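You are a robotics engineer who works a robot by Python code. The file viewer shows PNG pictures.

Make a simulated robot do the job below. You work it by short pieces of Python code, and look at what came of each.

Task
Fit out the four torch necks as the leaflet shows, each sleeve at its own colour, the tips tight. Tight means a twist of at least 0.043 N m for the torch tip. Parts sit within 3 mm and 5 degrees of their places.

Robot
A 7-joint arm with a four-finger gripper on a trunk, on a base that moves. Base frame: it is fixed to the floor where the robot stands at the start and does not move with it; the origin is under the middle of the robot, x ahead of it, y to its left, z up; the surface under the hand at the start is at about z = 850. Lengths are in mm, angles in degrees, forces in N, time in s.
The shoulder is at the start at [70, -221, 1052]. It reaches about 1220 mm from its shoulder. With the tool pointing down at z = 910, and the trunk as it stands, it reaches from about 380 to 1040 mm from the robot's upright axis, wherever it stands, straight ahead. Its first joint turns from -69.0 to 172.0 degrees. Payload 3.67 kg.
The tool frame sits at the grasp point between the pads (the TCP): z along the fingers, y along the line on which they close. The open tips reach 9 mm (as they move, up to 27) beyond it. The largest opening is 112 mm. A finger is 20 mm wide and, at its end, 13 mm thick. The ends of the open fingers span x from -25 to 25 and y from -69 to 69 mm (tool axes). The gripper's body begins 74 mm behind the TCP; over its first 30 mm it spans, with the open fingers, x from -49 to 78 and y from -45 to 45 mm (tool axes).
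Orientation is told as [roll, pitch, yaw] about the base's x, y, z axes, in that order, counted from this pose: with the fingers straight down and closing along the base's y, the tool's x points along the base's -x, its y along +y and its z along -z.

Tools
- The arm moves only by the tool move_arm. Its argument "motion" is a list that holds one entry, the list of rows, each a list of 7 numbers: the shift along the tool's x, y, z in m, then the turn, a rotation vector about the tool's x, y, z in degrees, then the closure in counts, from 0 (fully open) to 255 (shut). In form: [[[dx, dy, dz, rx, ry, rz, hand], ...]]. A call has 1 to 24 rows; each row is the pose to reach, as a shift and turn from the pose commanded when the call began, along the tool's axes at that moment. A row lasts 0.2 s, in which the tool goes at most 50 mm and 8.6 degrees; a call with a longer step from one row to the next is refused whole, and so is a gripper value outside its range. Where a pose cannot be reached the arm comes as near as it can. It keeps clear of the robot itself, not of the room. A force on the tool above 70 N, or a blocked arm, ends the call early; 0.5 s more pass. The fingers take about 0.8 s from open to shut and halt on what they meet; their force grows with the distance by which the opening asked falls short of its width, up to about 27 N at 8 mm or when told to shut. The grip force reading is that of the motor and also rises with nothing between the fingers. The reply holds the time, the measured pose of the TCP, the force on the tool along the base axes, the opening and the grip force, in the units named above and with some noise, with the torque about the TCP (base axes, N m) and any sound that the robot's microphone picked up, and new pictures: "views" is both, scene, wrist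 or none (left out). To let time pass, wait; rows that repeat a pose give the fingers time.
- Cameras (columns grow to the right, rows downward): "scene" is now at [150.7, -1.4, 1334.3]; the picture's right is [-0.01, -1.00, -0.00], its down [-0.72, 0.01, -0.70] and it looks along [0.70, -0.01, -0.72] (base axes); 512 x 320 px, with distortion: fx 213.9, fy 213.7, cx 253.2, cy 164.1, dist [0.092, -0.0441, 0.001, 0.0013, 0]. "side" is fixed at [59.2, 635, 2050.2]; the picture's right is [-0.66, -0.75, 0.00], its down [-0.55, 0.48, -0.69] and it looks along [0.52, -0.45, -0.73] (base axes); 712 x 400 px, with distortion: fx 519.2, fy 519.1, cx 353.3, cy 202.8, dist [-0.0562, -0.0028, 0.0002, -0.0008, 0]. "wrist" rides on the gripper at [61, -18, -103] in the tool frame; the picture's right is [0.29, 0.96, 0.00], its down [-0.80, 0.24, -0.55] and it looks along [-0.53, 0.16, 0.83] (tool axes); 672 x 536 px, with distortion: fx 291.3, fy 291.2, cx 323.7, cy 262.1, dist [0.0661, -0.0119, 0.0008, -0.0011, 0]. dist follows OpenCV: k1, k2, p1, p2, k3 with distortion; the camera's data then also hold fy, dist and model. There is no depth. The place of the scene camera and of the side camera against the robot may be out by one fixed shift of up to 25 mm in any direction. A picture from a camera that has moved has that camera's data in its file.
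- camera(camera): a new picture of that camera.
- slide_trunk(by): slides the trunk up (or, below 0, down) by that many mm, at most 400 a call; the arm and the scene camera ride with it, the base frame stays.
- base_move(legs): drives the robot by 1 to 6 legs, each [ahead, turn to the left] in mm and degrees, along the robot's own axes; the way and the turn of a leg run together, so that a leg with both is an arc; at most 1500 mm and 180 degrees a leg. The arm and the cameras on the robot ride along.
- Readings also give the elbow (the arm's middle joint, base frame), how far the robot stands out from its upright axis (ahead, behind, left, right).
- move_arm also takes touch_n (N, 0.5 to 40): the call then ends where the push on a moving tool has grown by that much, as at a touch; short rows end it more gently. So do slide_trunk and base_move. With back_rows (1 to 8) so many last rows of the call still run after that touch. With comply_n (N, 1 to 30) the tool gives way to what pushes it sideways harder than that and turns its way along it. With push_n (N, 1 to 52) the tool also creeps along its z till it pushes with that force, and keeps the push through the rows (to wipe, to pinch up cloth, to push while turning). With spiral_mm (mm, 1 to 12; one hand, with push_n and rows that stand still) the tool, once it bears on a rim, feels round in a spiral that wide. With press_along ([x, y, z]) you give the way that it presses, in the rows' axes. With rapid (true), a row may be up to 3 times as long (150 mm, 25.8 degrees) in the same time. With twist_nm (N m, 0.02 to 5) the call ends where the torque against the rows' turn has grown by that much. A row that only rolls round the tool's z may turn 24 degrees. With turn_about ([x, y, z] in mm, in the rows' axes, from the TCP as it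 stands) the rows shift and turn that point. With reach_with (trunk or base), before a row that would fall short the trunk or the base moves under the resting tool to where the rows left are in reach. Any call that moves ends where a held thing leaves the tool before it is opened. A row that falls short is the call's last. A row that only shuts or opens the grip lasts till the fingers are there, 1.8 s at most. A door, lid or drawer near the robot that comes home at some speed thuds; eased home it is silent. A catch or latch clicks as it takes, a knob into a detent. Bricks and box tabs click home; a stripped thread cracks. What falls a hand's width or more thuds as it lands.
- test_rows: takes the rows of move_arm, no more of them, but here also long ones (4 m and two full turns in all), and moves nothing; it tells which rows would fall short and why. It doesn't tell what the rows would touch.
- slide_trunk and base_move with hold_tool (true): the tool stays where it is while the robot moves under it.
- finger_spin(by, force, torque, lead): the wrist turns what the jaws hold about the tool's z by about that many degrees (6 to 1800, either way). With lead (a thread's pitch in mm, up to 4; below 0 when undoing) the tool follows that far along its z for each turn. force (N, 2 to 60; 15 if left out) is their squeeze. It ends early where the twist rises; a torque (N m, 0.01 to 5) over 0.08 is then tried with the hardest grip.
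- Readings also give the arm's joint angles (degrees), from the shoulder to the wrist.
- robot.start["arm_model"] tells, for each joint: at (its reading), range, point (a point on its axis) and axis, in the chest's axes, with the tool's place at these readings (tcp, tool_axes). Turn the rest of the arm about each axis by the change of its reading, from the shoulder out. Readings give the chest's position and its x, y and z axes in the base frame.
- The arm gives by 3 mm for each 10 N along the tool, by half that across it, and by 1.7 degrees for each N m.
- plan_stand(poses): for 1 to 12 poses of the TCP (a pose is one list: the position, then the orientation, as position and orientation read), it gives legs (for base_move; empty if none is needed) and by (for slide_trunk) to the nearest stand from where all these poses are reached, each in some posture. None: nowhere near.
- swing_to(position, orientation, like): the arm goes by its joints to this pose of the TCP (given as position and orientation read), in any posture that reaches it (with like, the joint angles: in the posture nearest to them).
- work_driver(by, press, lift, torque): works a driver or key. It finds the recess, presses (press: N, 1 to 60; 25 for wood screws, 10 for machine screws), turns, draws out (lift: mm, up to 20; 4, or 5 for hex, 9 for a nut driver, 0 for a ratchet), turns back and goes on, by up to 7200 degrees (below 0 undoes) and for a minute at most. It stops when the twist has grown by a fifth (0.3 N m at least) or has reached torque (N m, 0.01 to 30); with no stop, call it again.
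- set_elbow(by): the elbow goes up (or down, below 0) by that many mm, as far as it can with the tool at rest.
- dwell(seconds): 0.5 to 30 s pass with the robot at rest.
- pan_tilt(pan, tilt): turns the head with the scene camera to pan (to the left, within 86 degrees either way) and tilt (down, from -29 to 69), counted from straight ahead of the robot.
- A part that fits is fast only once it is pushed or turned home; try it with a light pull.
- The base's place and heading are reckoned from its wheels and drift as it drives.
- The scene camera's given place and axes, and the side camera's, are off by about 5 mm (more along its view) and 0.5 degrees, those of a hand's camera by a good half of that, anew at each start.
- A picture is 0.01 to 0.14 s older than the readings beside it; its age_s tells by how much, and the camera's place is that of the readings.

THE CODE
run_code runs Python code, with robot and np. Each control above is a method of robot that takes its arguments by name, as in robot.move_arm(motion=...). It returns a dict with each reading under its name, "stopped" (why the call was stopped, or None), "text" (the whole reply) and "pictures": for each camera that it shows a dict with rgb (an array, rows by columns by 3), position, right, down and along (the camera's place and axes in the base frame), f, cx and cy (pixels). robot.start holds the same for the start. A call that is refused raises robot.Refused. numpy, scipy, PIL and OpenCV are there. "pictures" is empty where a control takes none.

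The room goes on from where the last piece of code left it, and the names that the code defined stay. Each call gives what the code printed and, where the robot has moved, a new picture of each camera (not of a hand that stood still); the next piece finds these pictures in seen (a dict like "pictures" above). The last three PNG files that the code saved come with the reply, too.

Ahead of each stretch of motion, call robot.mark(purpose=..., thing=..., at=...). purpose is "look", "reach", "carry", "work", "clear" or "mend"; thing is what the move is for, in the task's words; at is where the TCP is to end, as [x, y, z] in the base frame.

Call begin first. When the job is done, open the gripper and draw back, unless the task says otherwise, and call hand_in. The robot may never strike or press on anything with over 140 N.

Request:
begin()

```text
The code runs in /workdir/runs/start0.
t: 0.0
position: [575.2, -457.3, 1197.3]
orientation: [0.0, 0.0, 0.1]
force: [-0.5, 0.3, -0.3]
ft_torque: [0.0, -0.03, -0.02]
grip_width: 111.8
finger_force: 0.0
joint angles: [169.6, -5.0, -32.5, 105.1, 10.5, -69.1, -35.3]
elbow: [192.8, -196.0, 1556.0]
trunk travel left (down, up): [-500.0, 340.0]
robot x, y, heading: [-0.3, 1.3, -0.1]
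stands out: [638.0, 280.0, 300.0, 535.0]
chest position: [-0.4, -1.8, 1052.6]
chest axes: [[1.0, 0.0, -0.0001], [0.0, 1.0, 0.0003], [0.0001, -0.0003, 1.0]]
head pan, tilt: [-0.5, 45.8]
at 0 s; pictures: scene, wrist, side
```

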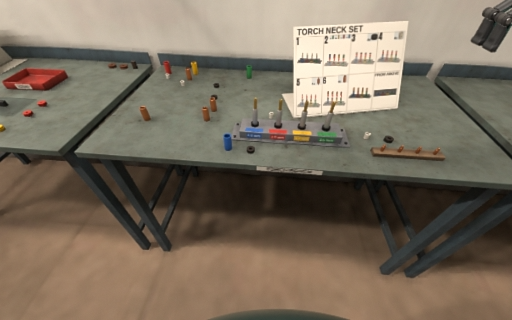

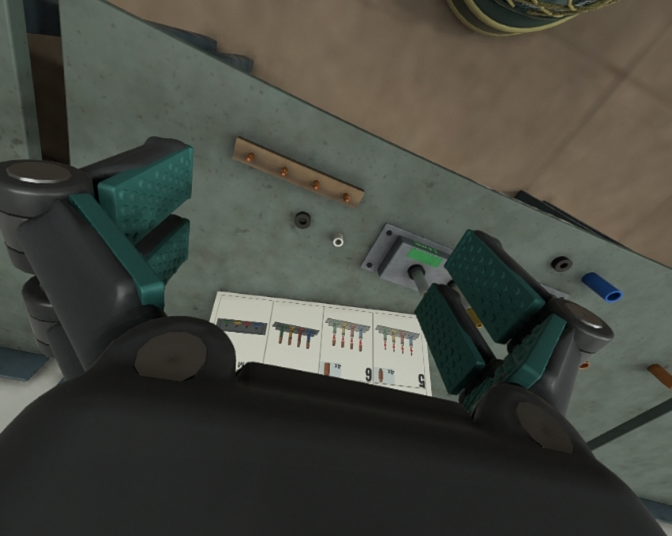

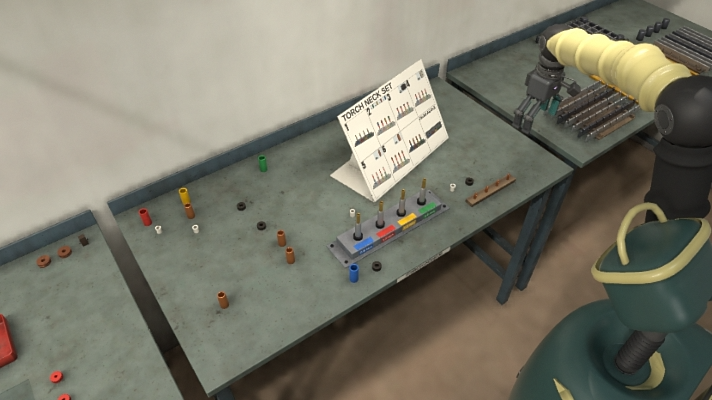

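```python
import numpy as np, cv2, os
from PIL import Image
print(os.getcwd())
S=robot.start
print(S.keys())
for k,v in S['pictures'].items():
    print(k,{a:(b if a!='rgb' else b.shape) for a,b in v.items()})
print(S['arm_model'])
def crop(img,x0,y0,x1,y1,s,name):
    c=img[y0:y1,x0:x1]
    c=cv2.resize(c,None,fx=s,fy=s,interpolation=cv2.INTER_CUBIC)
    Image.fromarray(c).save(name)
crop(S['pictures']['scene']['rgb'],270,10,420,130,7,'a.png')
crop(S['pictures']['side']['rgb'],320,50,470,210,6,'b.png')
crop(S['pictures']['wrist']['rgb'],200,270,450,410,5,'c.png')
```

```text
/workdir/runs/start0
dict_keys(['stopped', 'text', 't', 'position', 'orientation', 'force', 'ft_torque', 'grip_width', 'finger_force', 'joint angles', 'elbow', 'trunk travel left (down, up)', 'robot x, y, heading', 'stands out', 'chest position', 'chest axes', 'head pan, tilt', 'pictures', 'arm_model'])
scene {'position': array([ 150.7,   -1.4, 1334.3]), 'right': array([-8.8e-03, -1.0e+00, -3.0e-04]), 'down': array([-0.7174,  0.0065, -0.6966]), 'along': array([ 0.6966, -0.0059, -0.7175]), 'f': 213.9, 'cx': 253.2, 'cy': 164.1, 'fy': 213.7, 'dist': array([ 0.092 , -0.0441,  0.001 ,  0.0013,  0.    ]), 'model': 'radial', 'age_s': 0.037, 'rgb': (320, 512, 3)}
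wrist {'position': array([ 513.3, -474.6, 1300.3]), 'right': array([-2.883e-01,  9.575e-01, -9.000e-04]), 'down': array([0.7975, 0.2407, 0.5533]), 'along': array([ 0.5299,  0.1588, -0.833 ]), 'f': 291.3, 'cx': 323.7, 'cy': 262.1, 'fy': 291.2, 'dist': array([ 0.0661, -0.0119,  0.0008, -0.0011,  0.    ]), 'model': 'radial', 'age_s': 0.038, 'rgb': (536, 672, 3)}
side {'position': array([  59.2,  635. , 2050.2]), 'right': array([-0.6598, -0.7514,  0.    ]), 'down': array([-0.5456,  0.479 , -0.6877]), 'along': array([ 0.5167, -0.4537, -0.726 ]), 'f': 519.2, 'cx': 353.3, 'cy': 202.8, 'fy': 519.1, 'dist': array([-0.0562, -0.0028,  0.0002, -0.0008,  0.    ]), 'model': 'radial', 'age_s': 0.089, 'rgb': (400, 712, 3)}
{'at': [169.6, -5.02, -32.53, 105.08, 10.46, -69.07, -35.32], 'range': [[-66.0, 170.0], [-23.0, 147.0], [-147.0, 147.0], [2.0, 144.0], [-164.0, 164.0], [-115.0, 115.0], [-172.0, 172.0]], 'point': [[69.9, -135.8, 0.1], [69.9, -221.1, 0.2], [97.9, -207.4, 153.0], [194.0, -195.0, 505.8], [325.4, -280.0, 484.5], [574.1, -456.3, 368.0], [574.2, -456.3, 313.0]], 'axis': [[0.0, -1.0, 0.0003], [0.9836, -0.0001, -0.1805], [0.1798, 0.0878, 0.9798], [0.5155, 0.8399, -0.1699], [0.7622, -0.54, -0.357], [-0.5781, -0.816, 0.0002], [0.0001, -0.0004, -1.0]], 'slides': [False, False, False, False, False, False, False], 'tcp': [574.2, -456.3, 146.5], 'tool_axes': [[-1.0, 0.0, -0.0001], [0.0, 1.0, -0.0004], [0.0001, -0.0004, -1.0]]}
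at 0 s; pictures: a.png, b.png, c.png
```

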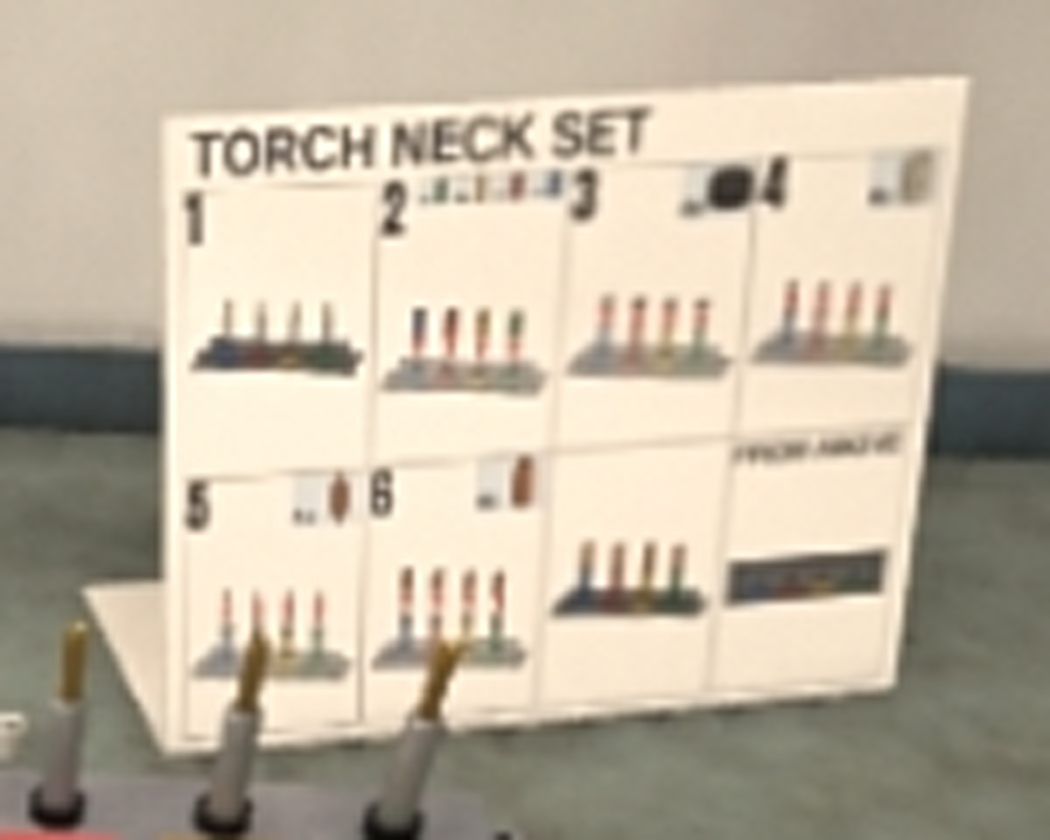

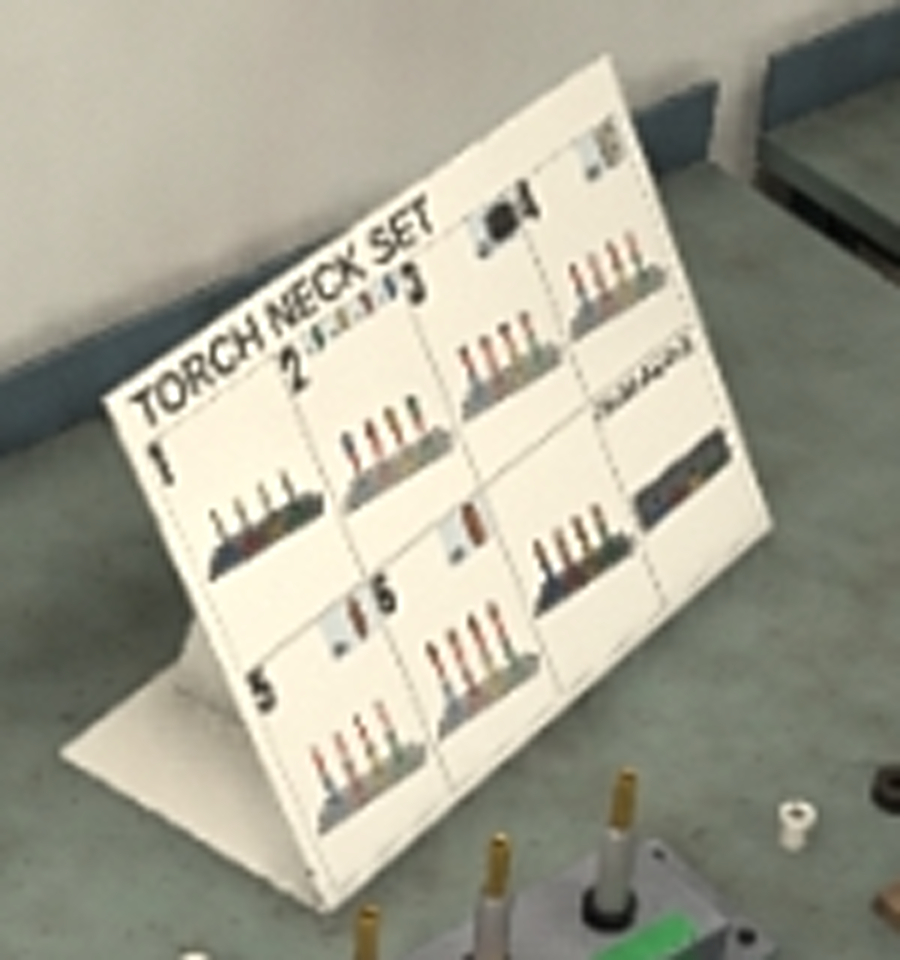

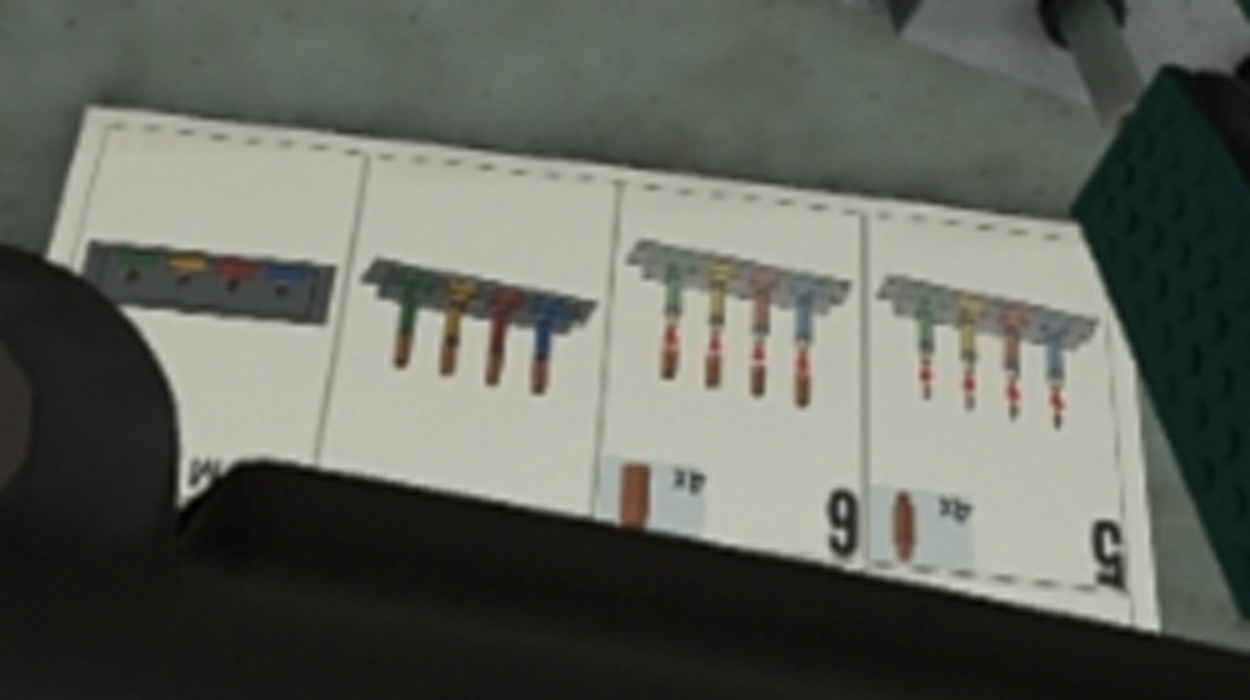

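```python
def grab(cam,n=1):
    ims=[];p=None
    for i in range(n):
        r=robot.camera(camera=cam); p=r['pictures'][cam]; ims.append(p['rgb'].astype(np.float32))
    p=dict(p); p['rgb']=np.clip(np.mean(ims,0)+0.5,0,255).astype(np.uint8); return p
import time
t0=time.time()
sc0=grab('scene',6); sd0=grab('side',6); wr0=grab('wrist',4)
print(time.time()-t0)
crop(sc0['rgb'],120,50,290,170,7,'a.png')
crop(sd0['rgb'],120,140,320,320,6,'b.png')
crop(sd0['rgb'],320,160,530,300,6,'c.png')
```

```text
10.663100719451904
at 0 s; pictures: a.png, b.png, c.png
```

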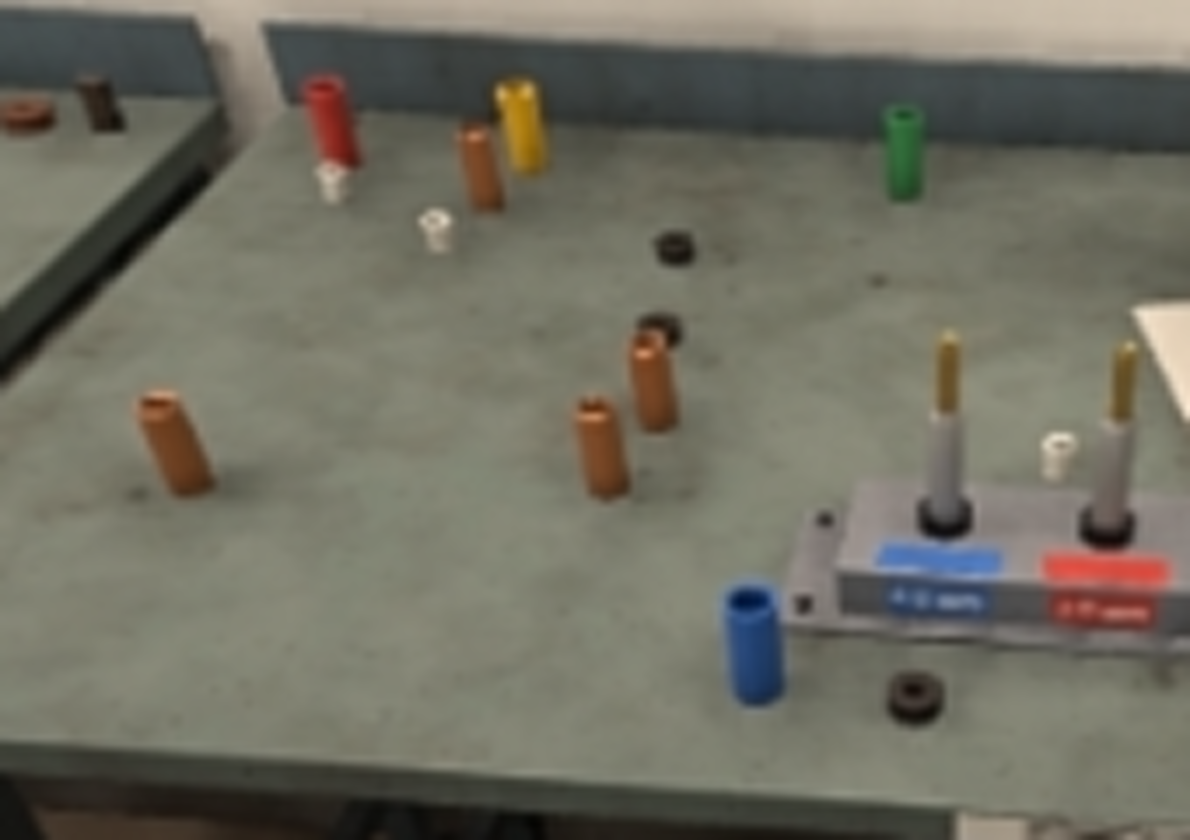

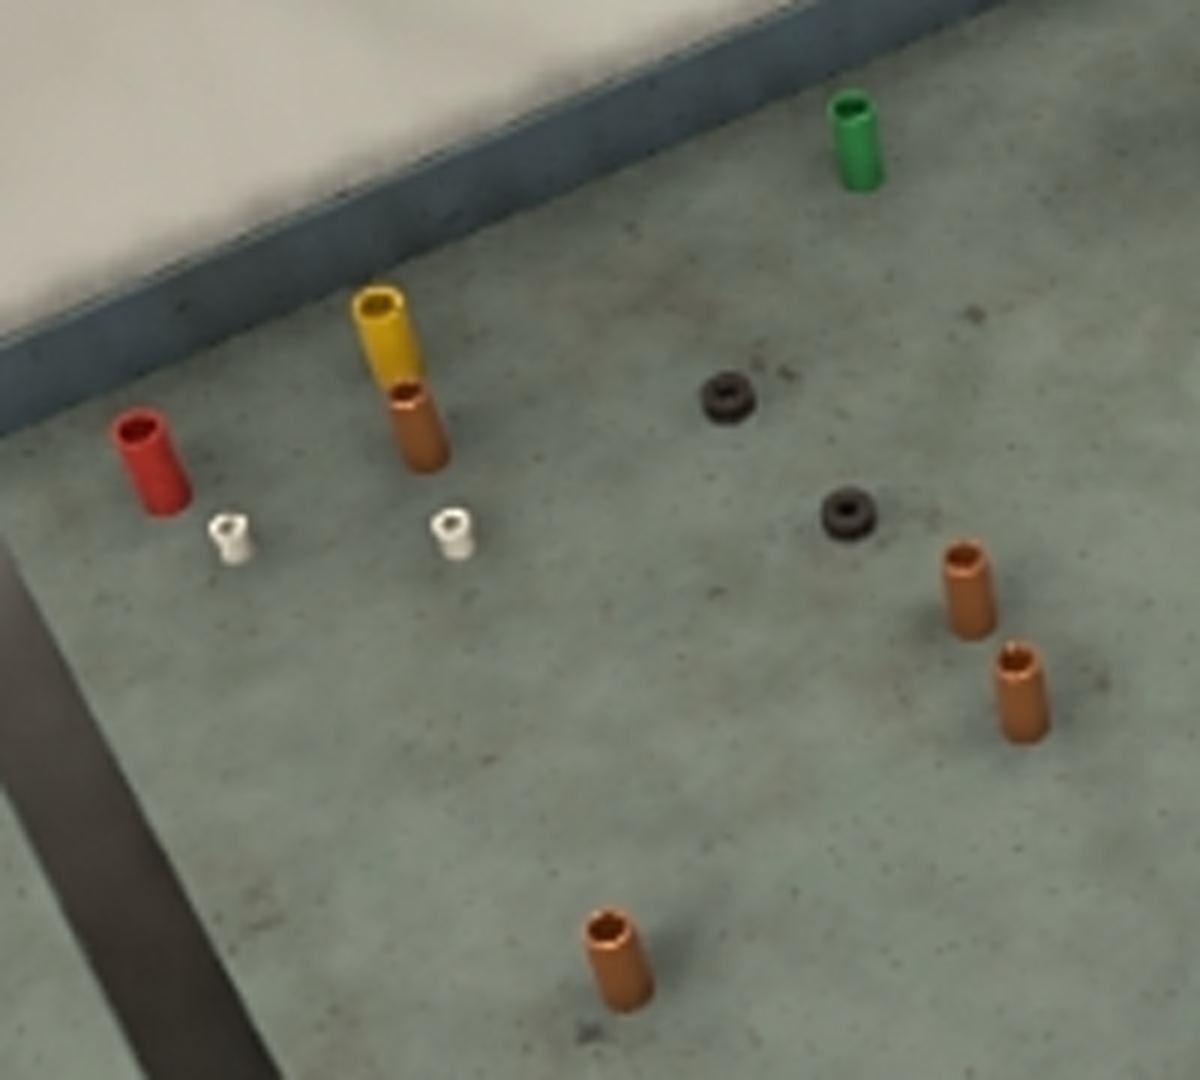

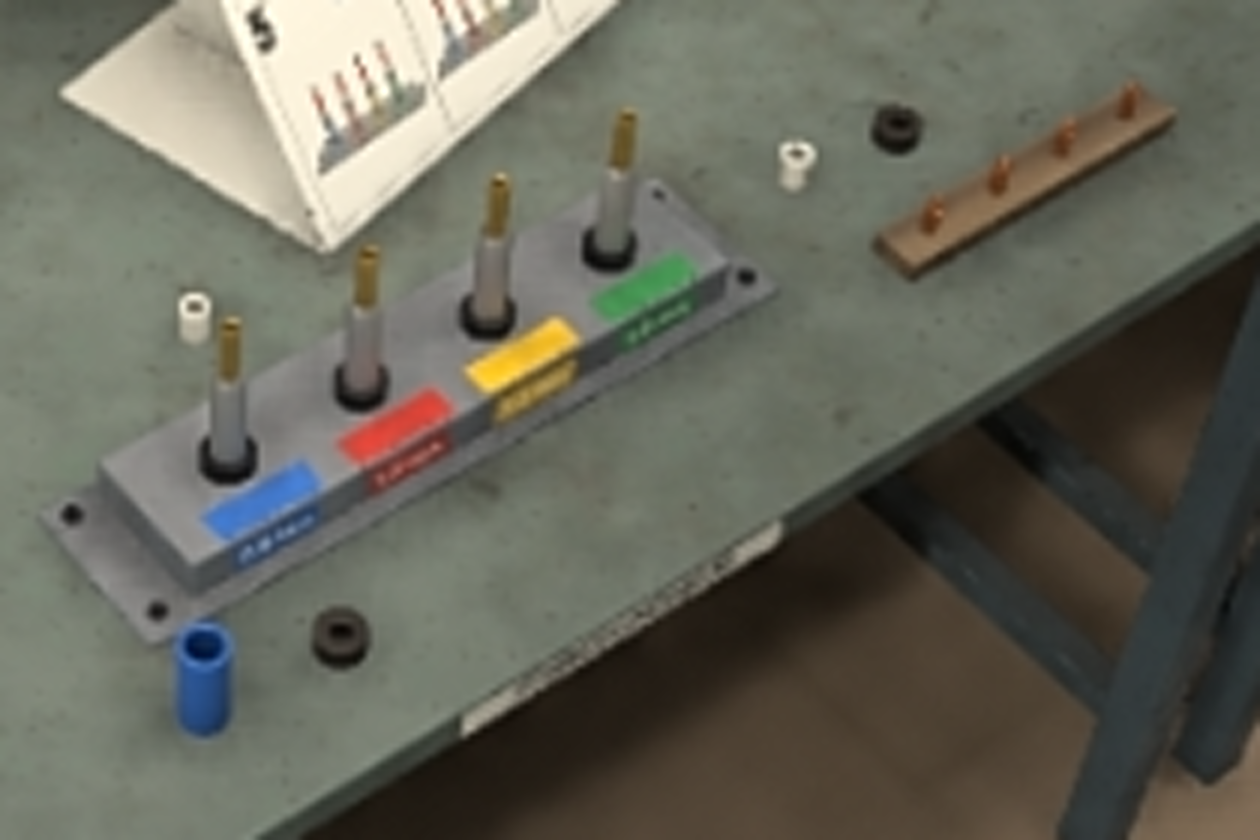

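```python
from scipy.spatial.transform import Rotation as Rot
from scipy.optimize import least_squares
def Kof(c): return np.array([[c['f'],0,c['cx']],[0,c.get('fy',c['f']),c['cy']],[0,0,1.]])
def Rof(c):
    R=np.array([c['right'],c['down'],c['along']],float)
    U,_,Vt=np.linalg.svd(R); return U@Vt
def proj(c,P):
    P=np.atleast_2d(np.array(P,float)); q=(P-c['position'])@Rof(c).T
    x=q[:,0]/q[:,2]; y=q[:,1]/q[:,2]; k1,k2,p1,p2,k3=c['dist']; r2=x*x+y*y
    d=1+k1*r2+k2*r2*r2+k3*r2**3
    xd=x*d+2*p1*x*y+p2*(r2+2*x*x); yd=y*d+p1*(r2+2*y*y)+2*p2*x*y
    return np.stack([c['f']*xd+c['cx'],c['fy']*yd+c['cy']],1)
def ray(c,uv):
    u=cv2.undistortPointsIter(np.array(uv,float).reshape(-1,1,2),Kof(c),np.array(c['dist'],float),None,None,(3,100,1e-10)).reshape(-1,2)
    d=np.c_[u,np.ones(len(u))]@Rof(c); d/=np.linalg.norm(d,axis=1)[:,None]
    return d[0] if len(d)==1 else d
def onz(c,uv,z):
    d=ray(c,uv); return c['position']+d*((z-c['position'][2])/d[...,2])[...,None]
def tri(obs):
    A=np.zeros((3,3));b=np.zeros(3)
    for c,uv in obs:
        d=ray(c,uv);M=np.eye(3)-np.outer(d,d);A+=M;b+=M@c['position']
    P=np.linalg.solve(A,b)
    return P,[np.round(proj(c,P)[0]-uv,1) for c,uv in obs]
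np.set_printoptions(precision=2,suppress=True,linewidth=160)
def uc(x,y,x0,y0,s): return np.array([x0+(x+.5)/s-.5,y0+(y+.5)/s-.5])
A=lambda x,y:uc(x,y,120,50,7); B=lambda x,y:uc(x,y,120,140,6); C=lambda x,y:uc(x,y,320,160,6)
pts={'red':(A(325,85),B(138,428)),'yel':(A(517,89),B(378,303)),'grn':(A(903,113),B(851,106)),'blu':(A(750,600),C(204,642)),
'n1':(A(157,405),B(606,928)),'n2':(A(594,408),B(1016,659)),'n3':(A(647,343),B(963,555)),'n4':(A(474,131),B(405,391)),
'w1':(A(332,172),B(228,526)),'w2':(A(435,220),B(451,520)),'w3':(A(1058,444),C(194,304)),
'k1':(A(675,242),B(727,389)),'k2':(A(660,323),B(848,506)),'k3':(A(915,689),C(340,628)),
'p1':(A(950,337),C(231,323)),'p2':(A(1127,348),C(368,251))}
for k,(a,b) in pts.items():
    print(k,*tri([(sc0,a),(sd0,b)]))
crop(sc0['rgb'],220,85,460,185,5,'a.png')
crop(wr0['rgb'],220,120,470,300,5,'b.png')
crop(wr0['rgb'],500,220,672,400,5,'c.png')
```

```text
red [1265.39  418.95  910.51] [array([-0.3,  0.4]), array([ 0.1, -0.7])]
yel [1263.09  284.87  911.  ] [array([-0.2,  0.3]), array([ 0.1, -0.5])]
grn [1227.85   12.72  910.13] [array([-0.1,  0.2]), array([ 0.1, -0.3])]
blu [691.92  78.34 909.02] [array([-0. ,  0.1]), array([ 0. , -0.1])]
n1 [855.13 397.13 907.27] [array([-0.2,  0.2]), array([ 0. , -0.4])]
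n2 [857.94 173.5  906.02] [array([-0.1,  0.1]), array([ 0. , -0.2])]
n3 [926.96 154.22 905.01] [array([-0.1,  0.2]), array([ 0. , -0.3])]
n4 [1201.73  303.88  906.9 ] [array([-0.2,  0.3]), array([ 0.1, -0.5])]
w1 [1207.6   408.86  876.25] [array([-0.1,  0.2]), array([ 0.1, -0.3])]
w2 [1135.25  322.58  877.39] [array([-0.1,  0.1]), array([ 0. , -0.2])]
w3 [875.6  -76.01 873.16] [array([ 0.1, -0.1]), array([-0. ,  0.2])]
k1 [1129.55  165.03  866.66] [array([-0.,  0.]), array([ 0. , -0.1])]
k2 [1020.6   162.95  866.76] [array([-0.1,  0.1]), array([ 0.1, -0.3])]
k3 [679.66   3.76 865.64] [array([-0.,  0.]), array([ 0., -0.])]
p1 [775.53 -12.19 990.71] [array([-0.4,  0.4]), array([ 0.2, -0.6])]
p2 [767.85 -91.68 989.19] [array([-0.3,  0.3]), array([ 0.2, -0.4])]
at 0 s; pictures: a.png, b.png, c.png
```

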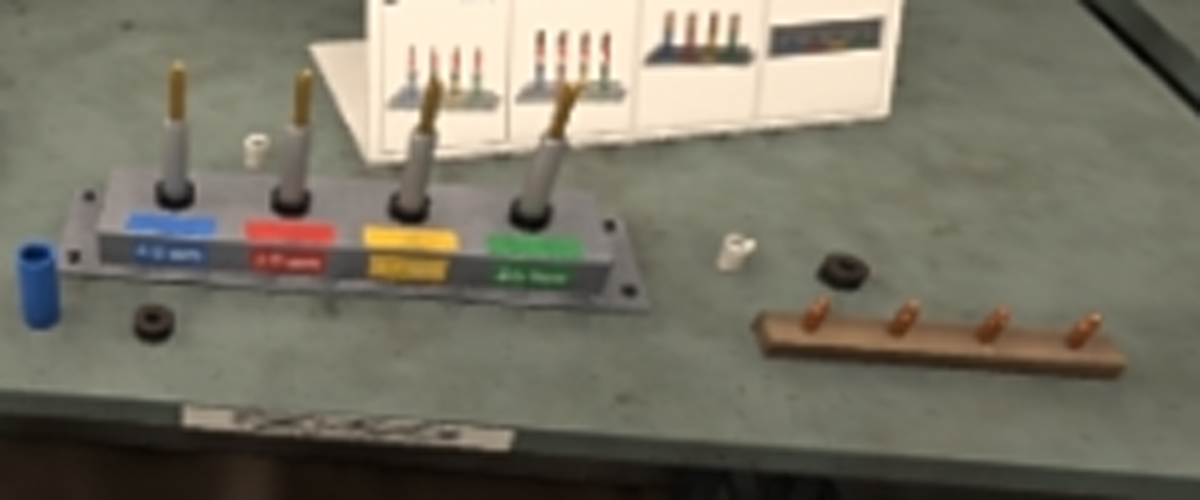

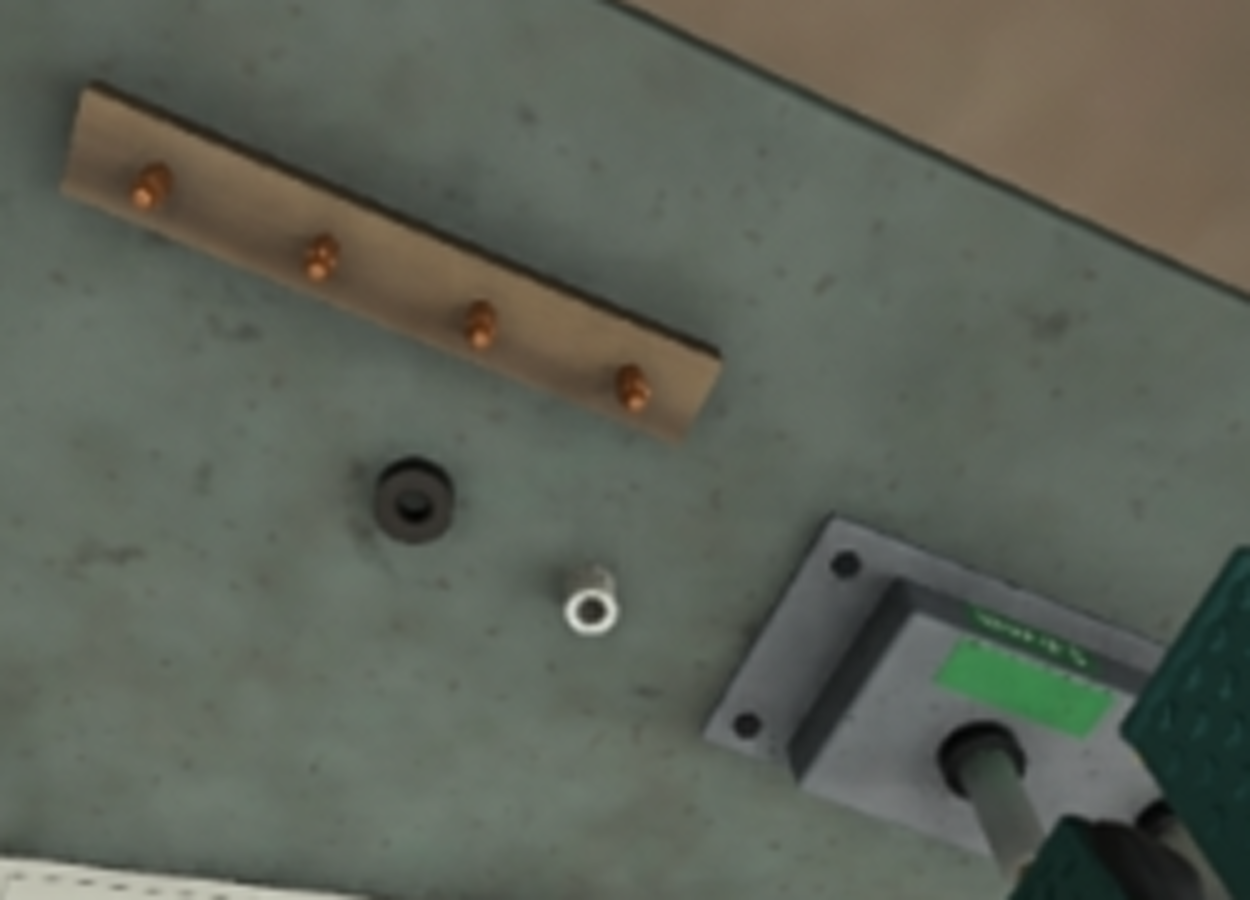

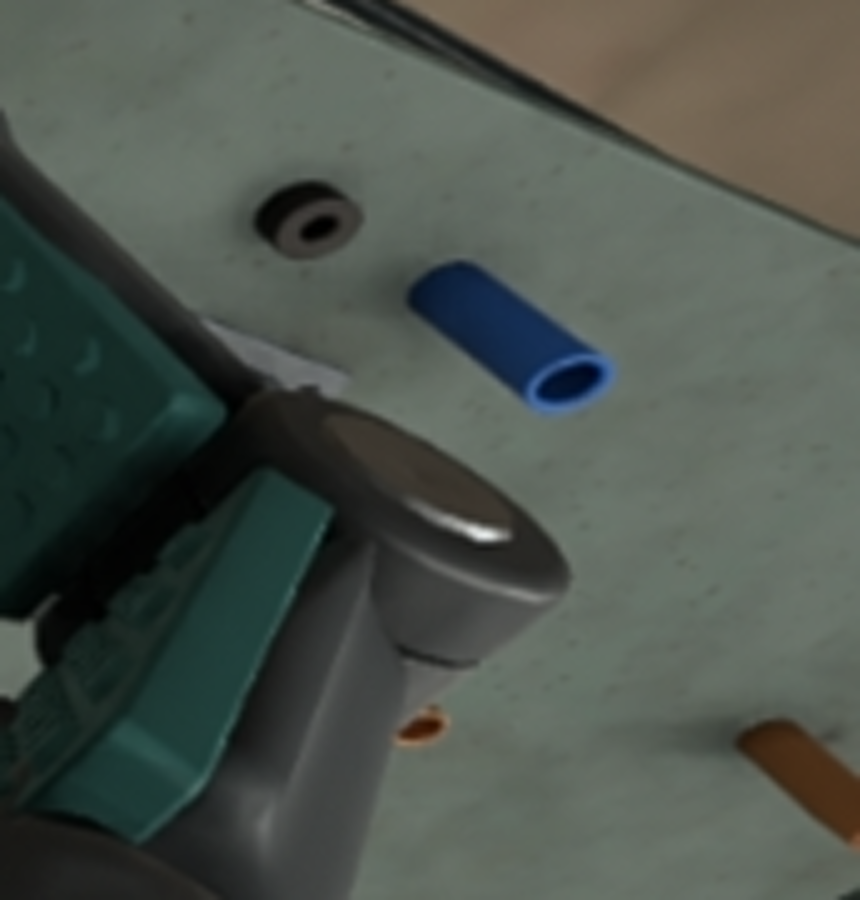

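```python
def gam(img,g=0.6): return (255*(img/255.)**g).astype(np.uint8)
crop(gam(wr0['rgb']),400,210,640,440,5,'a.png')
crop(gam(wr0['rgb']),0,120,240,380,4,'b.png')
crop(gam(sd0['rgb']),490,20,610,150,8,'c.png')
```

```text
at 0 s; pictures: a.png, b.png, c.png
```

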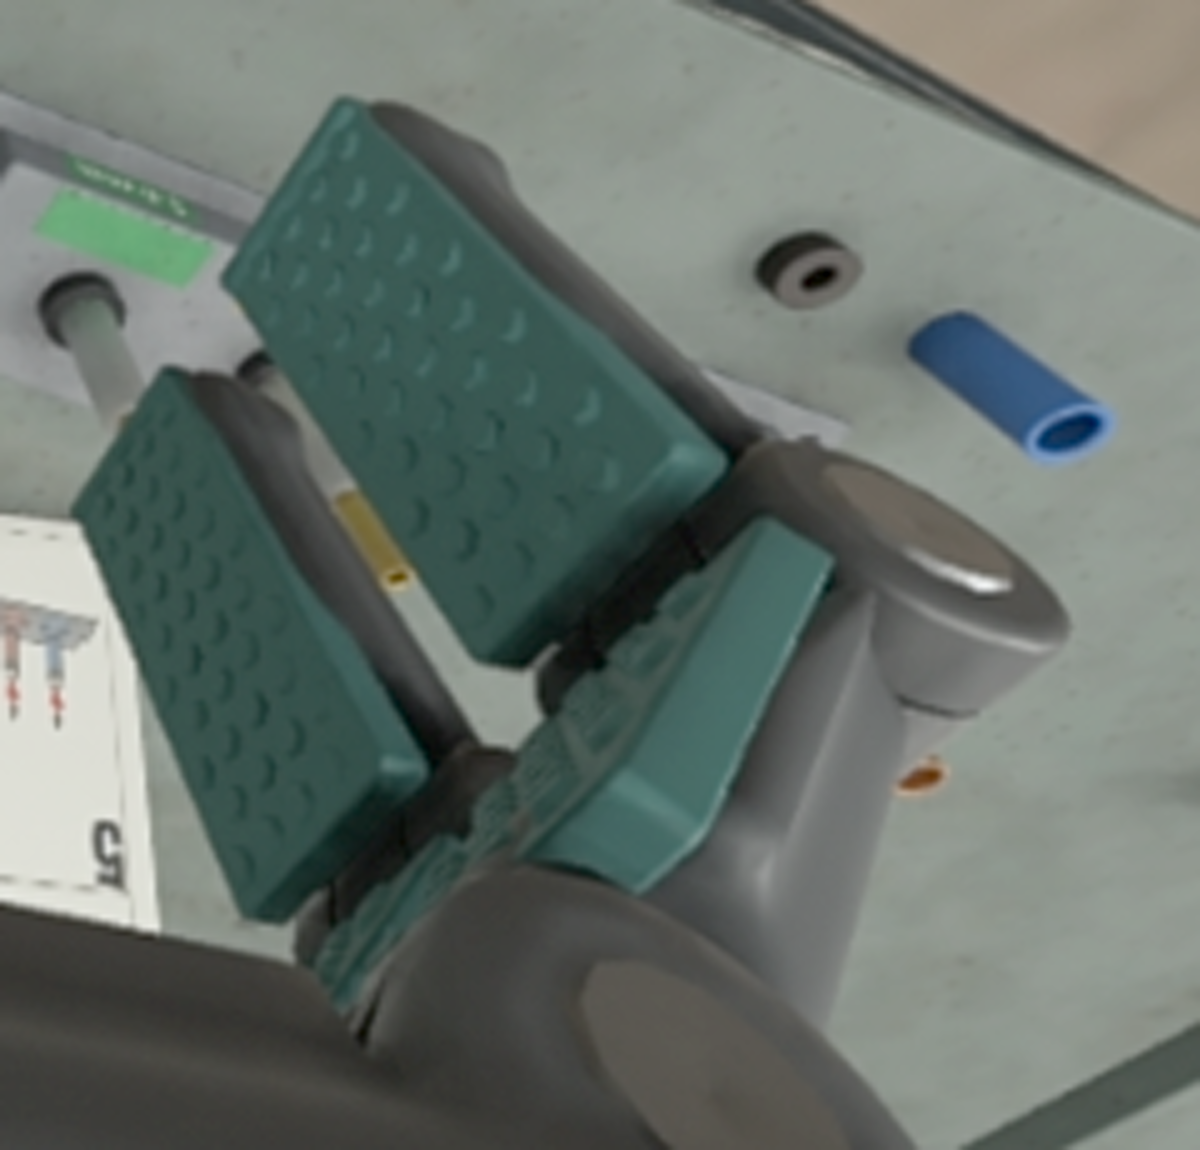

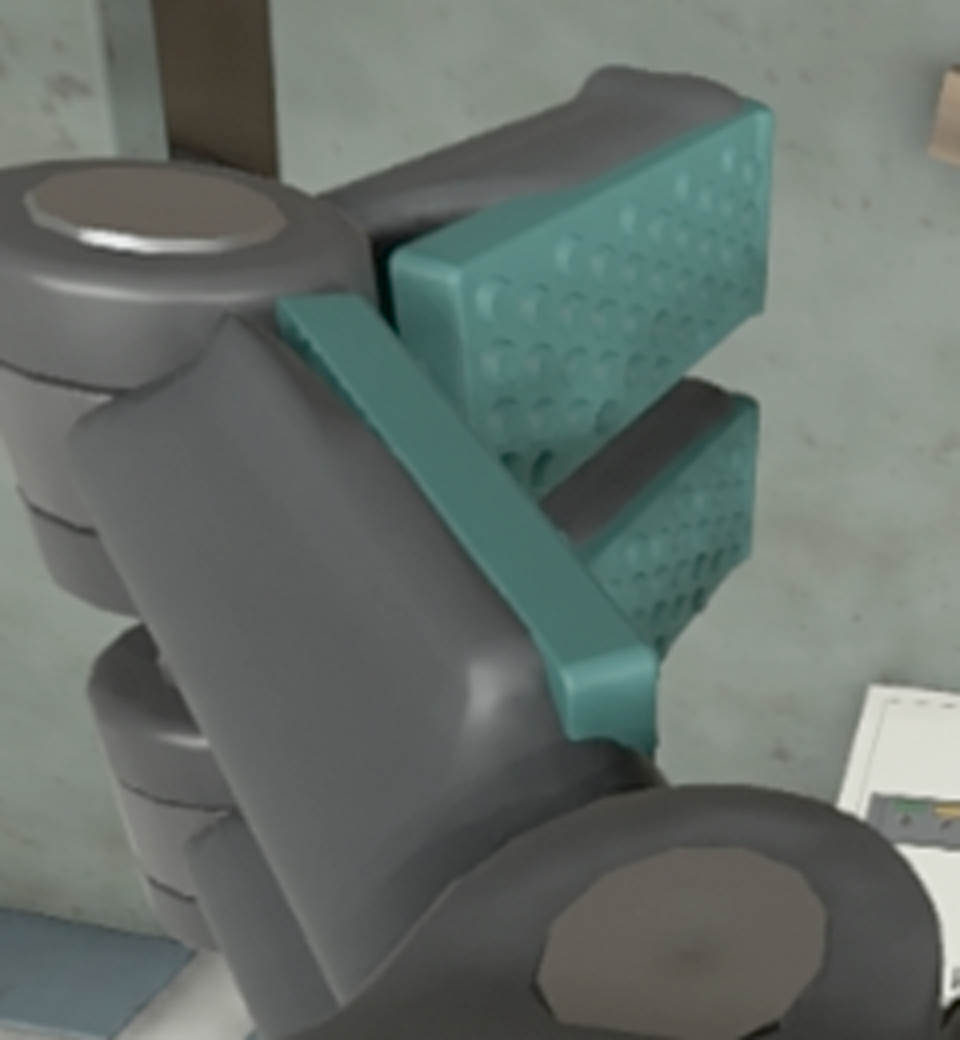

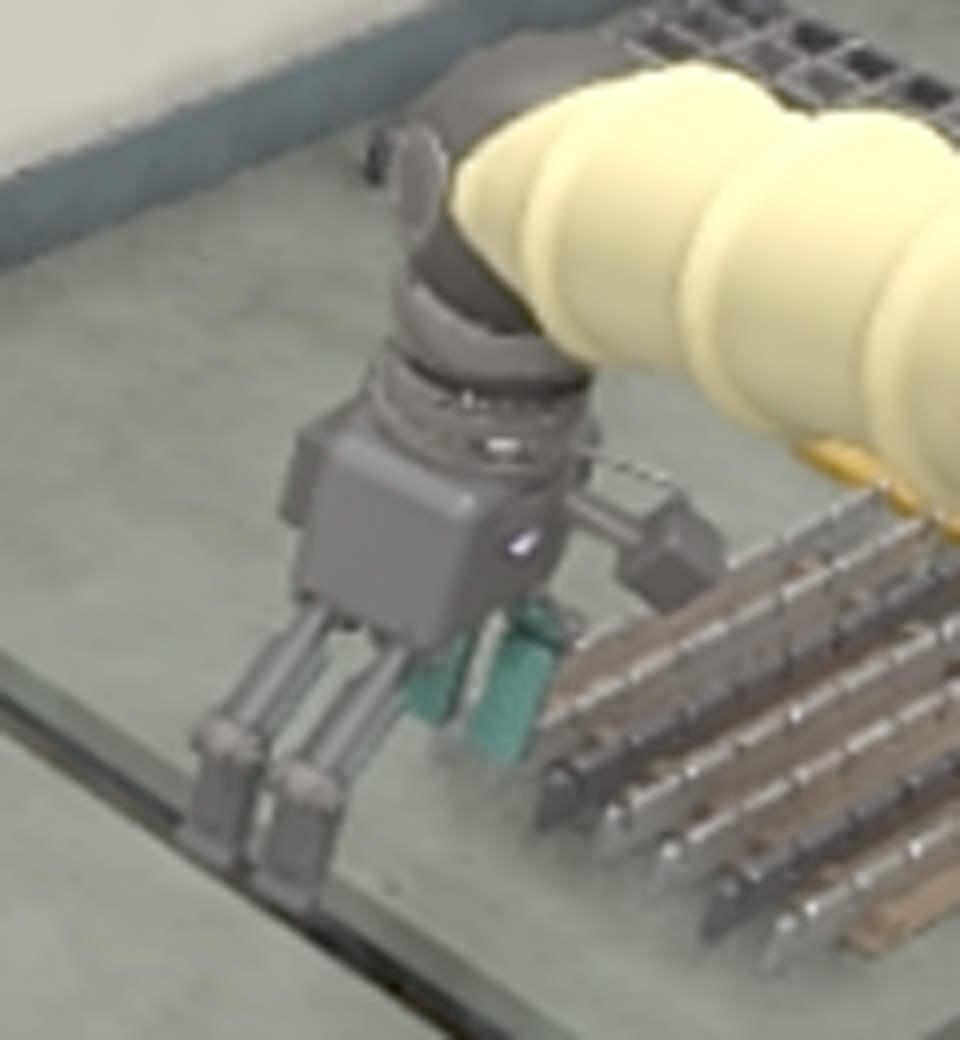

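```python
R0=np.diag([-1.,1,-1])
def Rtool(o): return Rot.from_euler('xyz',o,degrees=True).as_matrix()@R0
def oriof(R): return Rot.from_matrix(R@R0.T).as_euler('xyz',degrees=True)
def camtool(c,pos,ori):
    R=Rtool(ori); d=dict(c)
    d['position']=R.T@(c['position']-np.array(pos))
    for k in('right','down','along'): d[k]=R.T@c[k]
    return d
ct=camtool(wr0,S['position'],S['orientation'])
print(ct['position'],ct['right'],ct['down'],ct['along'])
def onax(c,uv,ax,val):
    d=ray(c,uv); return c['position']+d*(val-c['position'][ax])/d[ax]
for n,p in [('tipA',(338,100)),('tipB',(222,280)),('tipC',(165,370)),('tipD',(72,512)),('baseA',(675,450)),('baseB',(480,655)),('baseC',(385,760)),('baseD',(245,915))]:
    print(n,onax(ct,uc(*p,400,210,5),1,55.9))
for n,p in [('tipA',(772,112)),('tipB',(765,312)),('tipC',(757,400)),('tipD',(750,555)),('baseA',(462,268))]:
    print(n,onax(ct,uc(*p,0,120,4),1,-55.9))
D=lambda x,y:uc(x,y,220,85,5); E=lambda x,y:uc(x,y,220,120,5); F=lambda x,y:uc(x,y,500,220,5)
P3={'w4':(D(738,243),C(797,153),E(591,610)),'k4':(D(845,265),C(897,122),E(414,503)),
't1':(D(824,301),C(937,201),E(637,401)),'t2':(D(913,304),C(1003,160),E(480,340)),'t3':(D(1003,312),C(1069,122),E(317,270)),'t4':(D(1096,317),C(1134,86),E(143,197)),
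'k3':(A(915,689),C(340,628),F(318,226)),'blu':(A(750,600),C(204,642),F(570,383)),
'b1':(D(629,291),C(745,276),E(846,565)),'b2':(D(609,226),C(658,192),E(747,725))}
for k,(a,b,c) in P3.items():
    print(k,tri([(sc0,a),(sd0,b)])[0],tri([(sc0,a),(wr0,c)])[0],tri([(sd0,b),(wr0,c)])[0],*tri([(sc0,a),(sd0,b),(wr0,c)]))
print('p3',tri([(sc0,D(436,80)),(sd0,C(500,178))]),'p4',tri([(sc0,D(570,86)),(sd0,C(627,113))]))
for nm,a,b in [('c1',D(175,195),C(228,457)),('c2',D(291,201),C(361,386)),('c3',D(410,207),C(488,315)),('c4',D(531,213),C(609,248)),
  ('b3',D(89,196),C(71,513)),('b4',D(74,257),C(157,610)),
  ('leafBL',D(368,163),C(328,250)),('leafBack',D(308,46),C(62,92))]:
    print(nm,tri([(sc0,a),(sd0,b)]))
G=lambda x,y:uc(x,y,270,10,7); H=lambda x,y:uc(x,y,320,50,6)
for nm,a,b in [('TL',G(163,118),H(103,400)),('TR',G(970,78),H(607,55)),('BR',G(895,688),H(773,525))]:
    print(nm,tri([(sc0,a),(sd0,b)]))
```

```text
[  61.93  -17.19 -103.  ] [0.29 0.96 0.  ] [-0.8   0.24 -0.55] [-0.53  0.16  0.83]
tipA [24.83 55.9   6.51]
tipB [ 6.07 55.9   6.36]
tipC [-4.5  55.9   6.22]
tipD [-23.64  55.9    6.51]
baseA [ 25.65  55.9  -38.17]
baseB [  7.62  55.9  -37.98]
baseC [ -3.09  55.9  -38.03]
baseD [-21.56  55.9  -38.01]
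tipA [ 23.96 -55.9   10.73]
tipB [  3.99 -55.9   10.94]
tipC [ -5.59 -55.9    9.79]
tipD [-25.86 -55.9    9.98]
baseA [ 25.77 -55.9  -36.5 ]
w4 [ 747.14 -397.4   868.97] [ 731.81 -385.54  882.76] [ 736.12 -384.18  883.02] [ 735.4  -385.74  881.43] [array([-0.8, -0.8]), array([0.9, 0.8]), array([-1.1,  0.4])]
k4 [ 731.38 -464.45  861.21] [ 715.06 -450.06  875.91] [ 719.24 -449.05  876.6 ] [ 718.71 -450.61  874.73] [array([-0.8, -0.7]), array([1., 1.]), array([-1.1,  0.8])]
t1 [ 664.03 -410.5   887.43] [ 652.56 -398.9   900.5 ] [ 655.68 -397.21  901.04] [ 654.68 -398.88  899.56] [array([-1.1, -0.9]), array([0.7, 0.5]), array([-1. , -0.7])]
t2 [ 660.36 -461.25  887.44] [ 647.88 -447.14  901.53] [ 650.97 -445.43  902.94] [ 650.03 -447.31  900.85] [array([-1.2, -1. ]), array([0.8, 0.6]), array([-1.2, -0.7])]
t3 [ 657.14 -514.9   883.32] [ 642.04 -495.19  900.15] [ 644.63 -492.82  905.1 ] [ 644.09 -495.61  900.58] [array([-1.2, -1.4]), array([0.7, 0.9]), array([-1.6, -1.1])]
t4 [ 650.6  -564.31  884.36] [ 636.28 -543.12  900.94] [ 638.29 -539.78  907.2 ] [ 638.   -543.52  901.61] [array([-1.4, -1.4]), array([0.6, 0.9]), array([-1.9, -1.7])]
k3 [679.66   3.76 865.64] [673.     3.41 871.  ] [675.42   6.02 869.12] [675.41   4.98 869.36] [array([-0.4,  0. ]), array([0.8, 0.3]), array([-0.8,  1.1])]
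blu [691.92  78.34 909.02] [687.27  77.26 911.91] [689.07  79.48 910.33] [689.19  78.72 910.71] [array([-0.3,  0.2]), array([0.6, 0.2]), array([-0.6,  1.1])]
b1 [ 710.64 -316.85  857.9 ] [ 697.5  -307.99  871.25] [ 701.5  -305.99  870.52] [ 700.59 -307.59  869.61] [array([-0.9, -0.7]), array([0.9, 0.6]), array([-1. ,  0.1])]
b2 [ 781.37 -324.57  860.07] [ 766.58 -315.27  871.71] [ 770.58 -314.3   873.  ] [ 770.17 -315.45  871.03] [array([-0.5, -0.8]), array([0.8, 1.1]), array([-1.1,  0.7])]
p3 (array([ 761.73, -173.26,  987.54]), [array([-0.1,  0.1]), array([ 0.1, -0.2])]) p4 (array([ 752.91, -253.24,  986.81]), [array([-0.2,  0.1]), array([ 0.1, -0.2])])
c1 (array([776.12, -11.21, 893.41]), [array([-0.1,  0.1]), array([ 0. , -0.2])])
c2 (array([767.22, -91.27, 893.45]), [array([-0.2,  0.3]), array([ 0.1, -0.4])])
c3 (array([ 759.8 , -172.32,  892.8 ]), [array([-0.3,  0.2]), array([ 0.1, -0.4])])
c4 (array([ 752.04, -252.65,  892.21]), [array([-0.3,  0.2]), array([ 0.2, -0.3])])
b3 (array([819.42,  52.56, 862.33]), [array([-0.1,  0.2]), array([ 0. , -0.2])])
b4 (array([746.69,  59.87, 862.53]), [array([-0.1,  0.1]), array([ 0. , -0.2])])
leafBL (array([ 869.11, -164.44,  857.31]), [array([ 0.1, -0.1]), array([-0. ,  0.1])])
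leafBack (array([1055.49, -135.72,  857.13]), [array([ 0.1, -0.1]), array([-0.1,  0.2])])
TL (array([1018.25, -143.68, 1119.46]), [array([-0.4,  0.4]), array([ 0.3, -0.5])])
TR (array([1079.49, -566.22, 1115.33]), [array([-0.2,  0.1]), array([ 0.2, -0.1])])
BR (array([ 931.31, -589.62,  851.6 ]), [array([ 0.1, -0. ]), array([-0.,  0.])])
at 0 s; pictures: none, as the robot has not moved
```

```python
poses=[[1260,420,915,0,0,0],[1260,285,915,0,0,0],[1225,15,915,0,0,0],[1205,410,885,0,0,0],[690,78,915,0,0,0],[675,5,885,0,0,0],[720,-450,885,0,0,0],[638,-543,910,0,0,0],[655,-399,910,0,0,0],[770,-10,1080,0,0,0],[745,-250,1080,0,0,0],[1260,420,1060,0,0,0]]
r=robot.plan_stand(poses=poses); print(r['text'])
r=robot.plan_stand(poses=[p for p in poses if p[1]>-300]); print(r['text'])
for i in range(4):
    r=robot.camera(camera='wrist'); c=r['pictures']['wrist']; print(r.keys(),c['position'],c['along'])
print(r['text'])
# table front edge
for uv in [(76,154),(256,165),(400,175),(500,183)]:
    print(onz(sc0,uv,862))
```

```text
legs: [[0.0, 54.5], [645.2, 0.0], [0.0, -39.5]]
by: 300.0
legs: [[0.0, 58.0], [707.5, 0.0], [0.0, -43.0]]
by: 0.0
dict_keys(['stopped', 'text', 'taken', 'pictures']) [ 513.3 -474.6 1300.3] [ 0.53  0.16 -0.83]
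dict_keys(['stopped', 'text', 'taken', 'pictures']) [ 513.3 -474.6 1300.3] [ 0.53  0.16 -0.83]
dict_keys(['stopped', 'text', 'taken', 'pictures']) [ 513.3 -474.6 1300.3] [ 0.53  0.16 -0.83]
dict_keys(['stopped', 'text', 'taken', 'pictures']) [ 513.3 -474.6 1300.3] [ 0.53  0.16 -0.83]
taken
[658.57 544.72 862.  ]
[605.33 -13.84 862.  ]
[ 562.65 -421.61  862.  ]
[ 532.67 -672.98  862.  ]
at 0 s; pictures: scene, wrist, side
```

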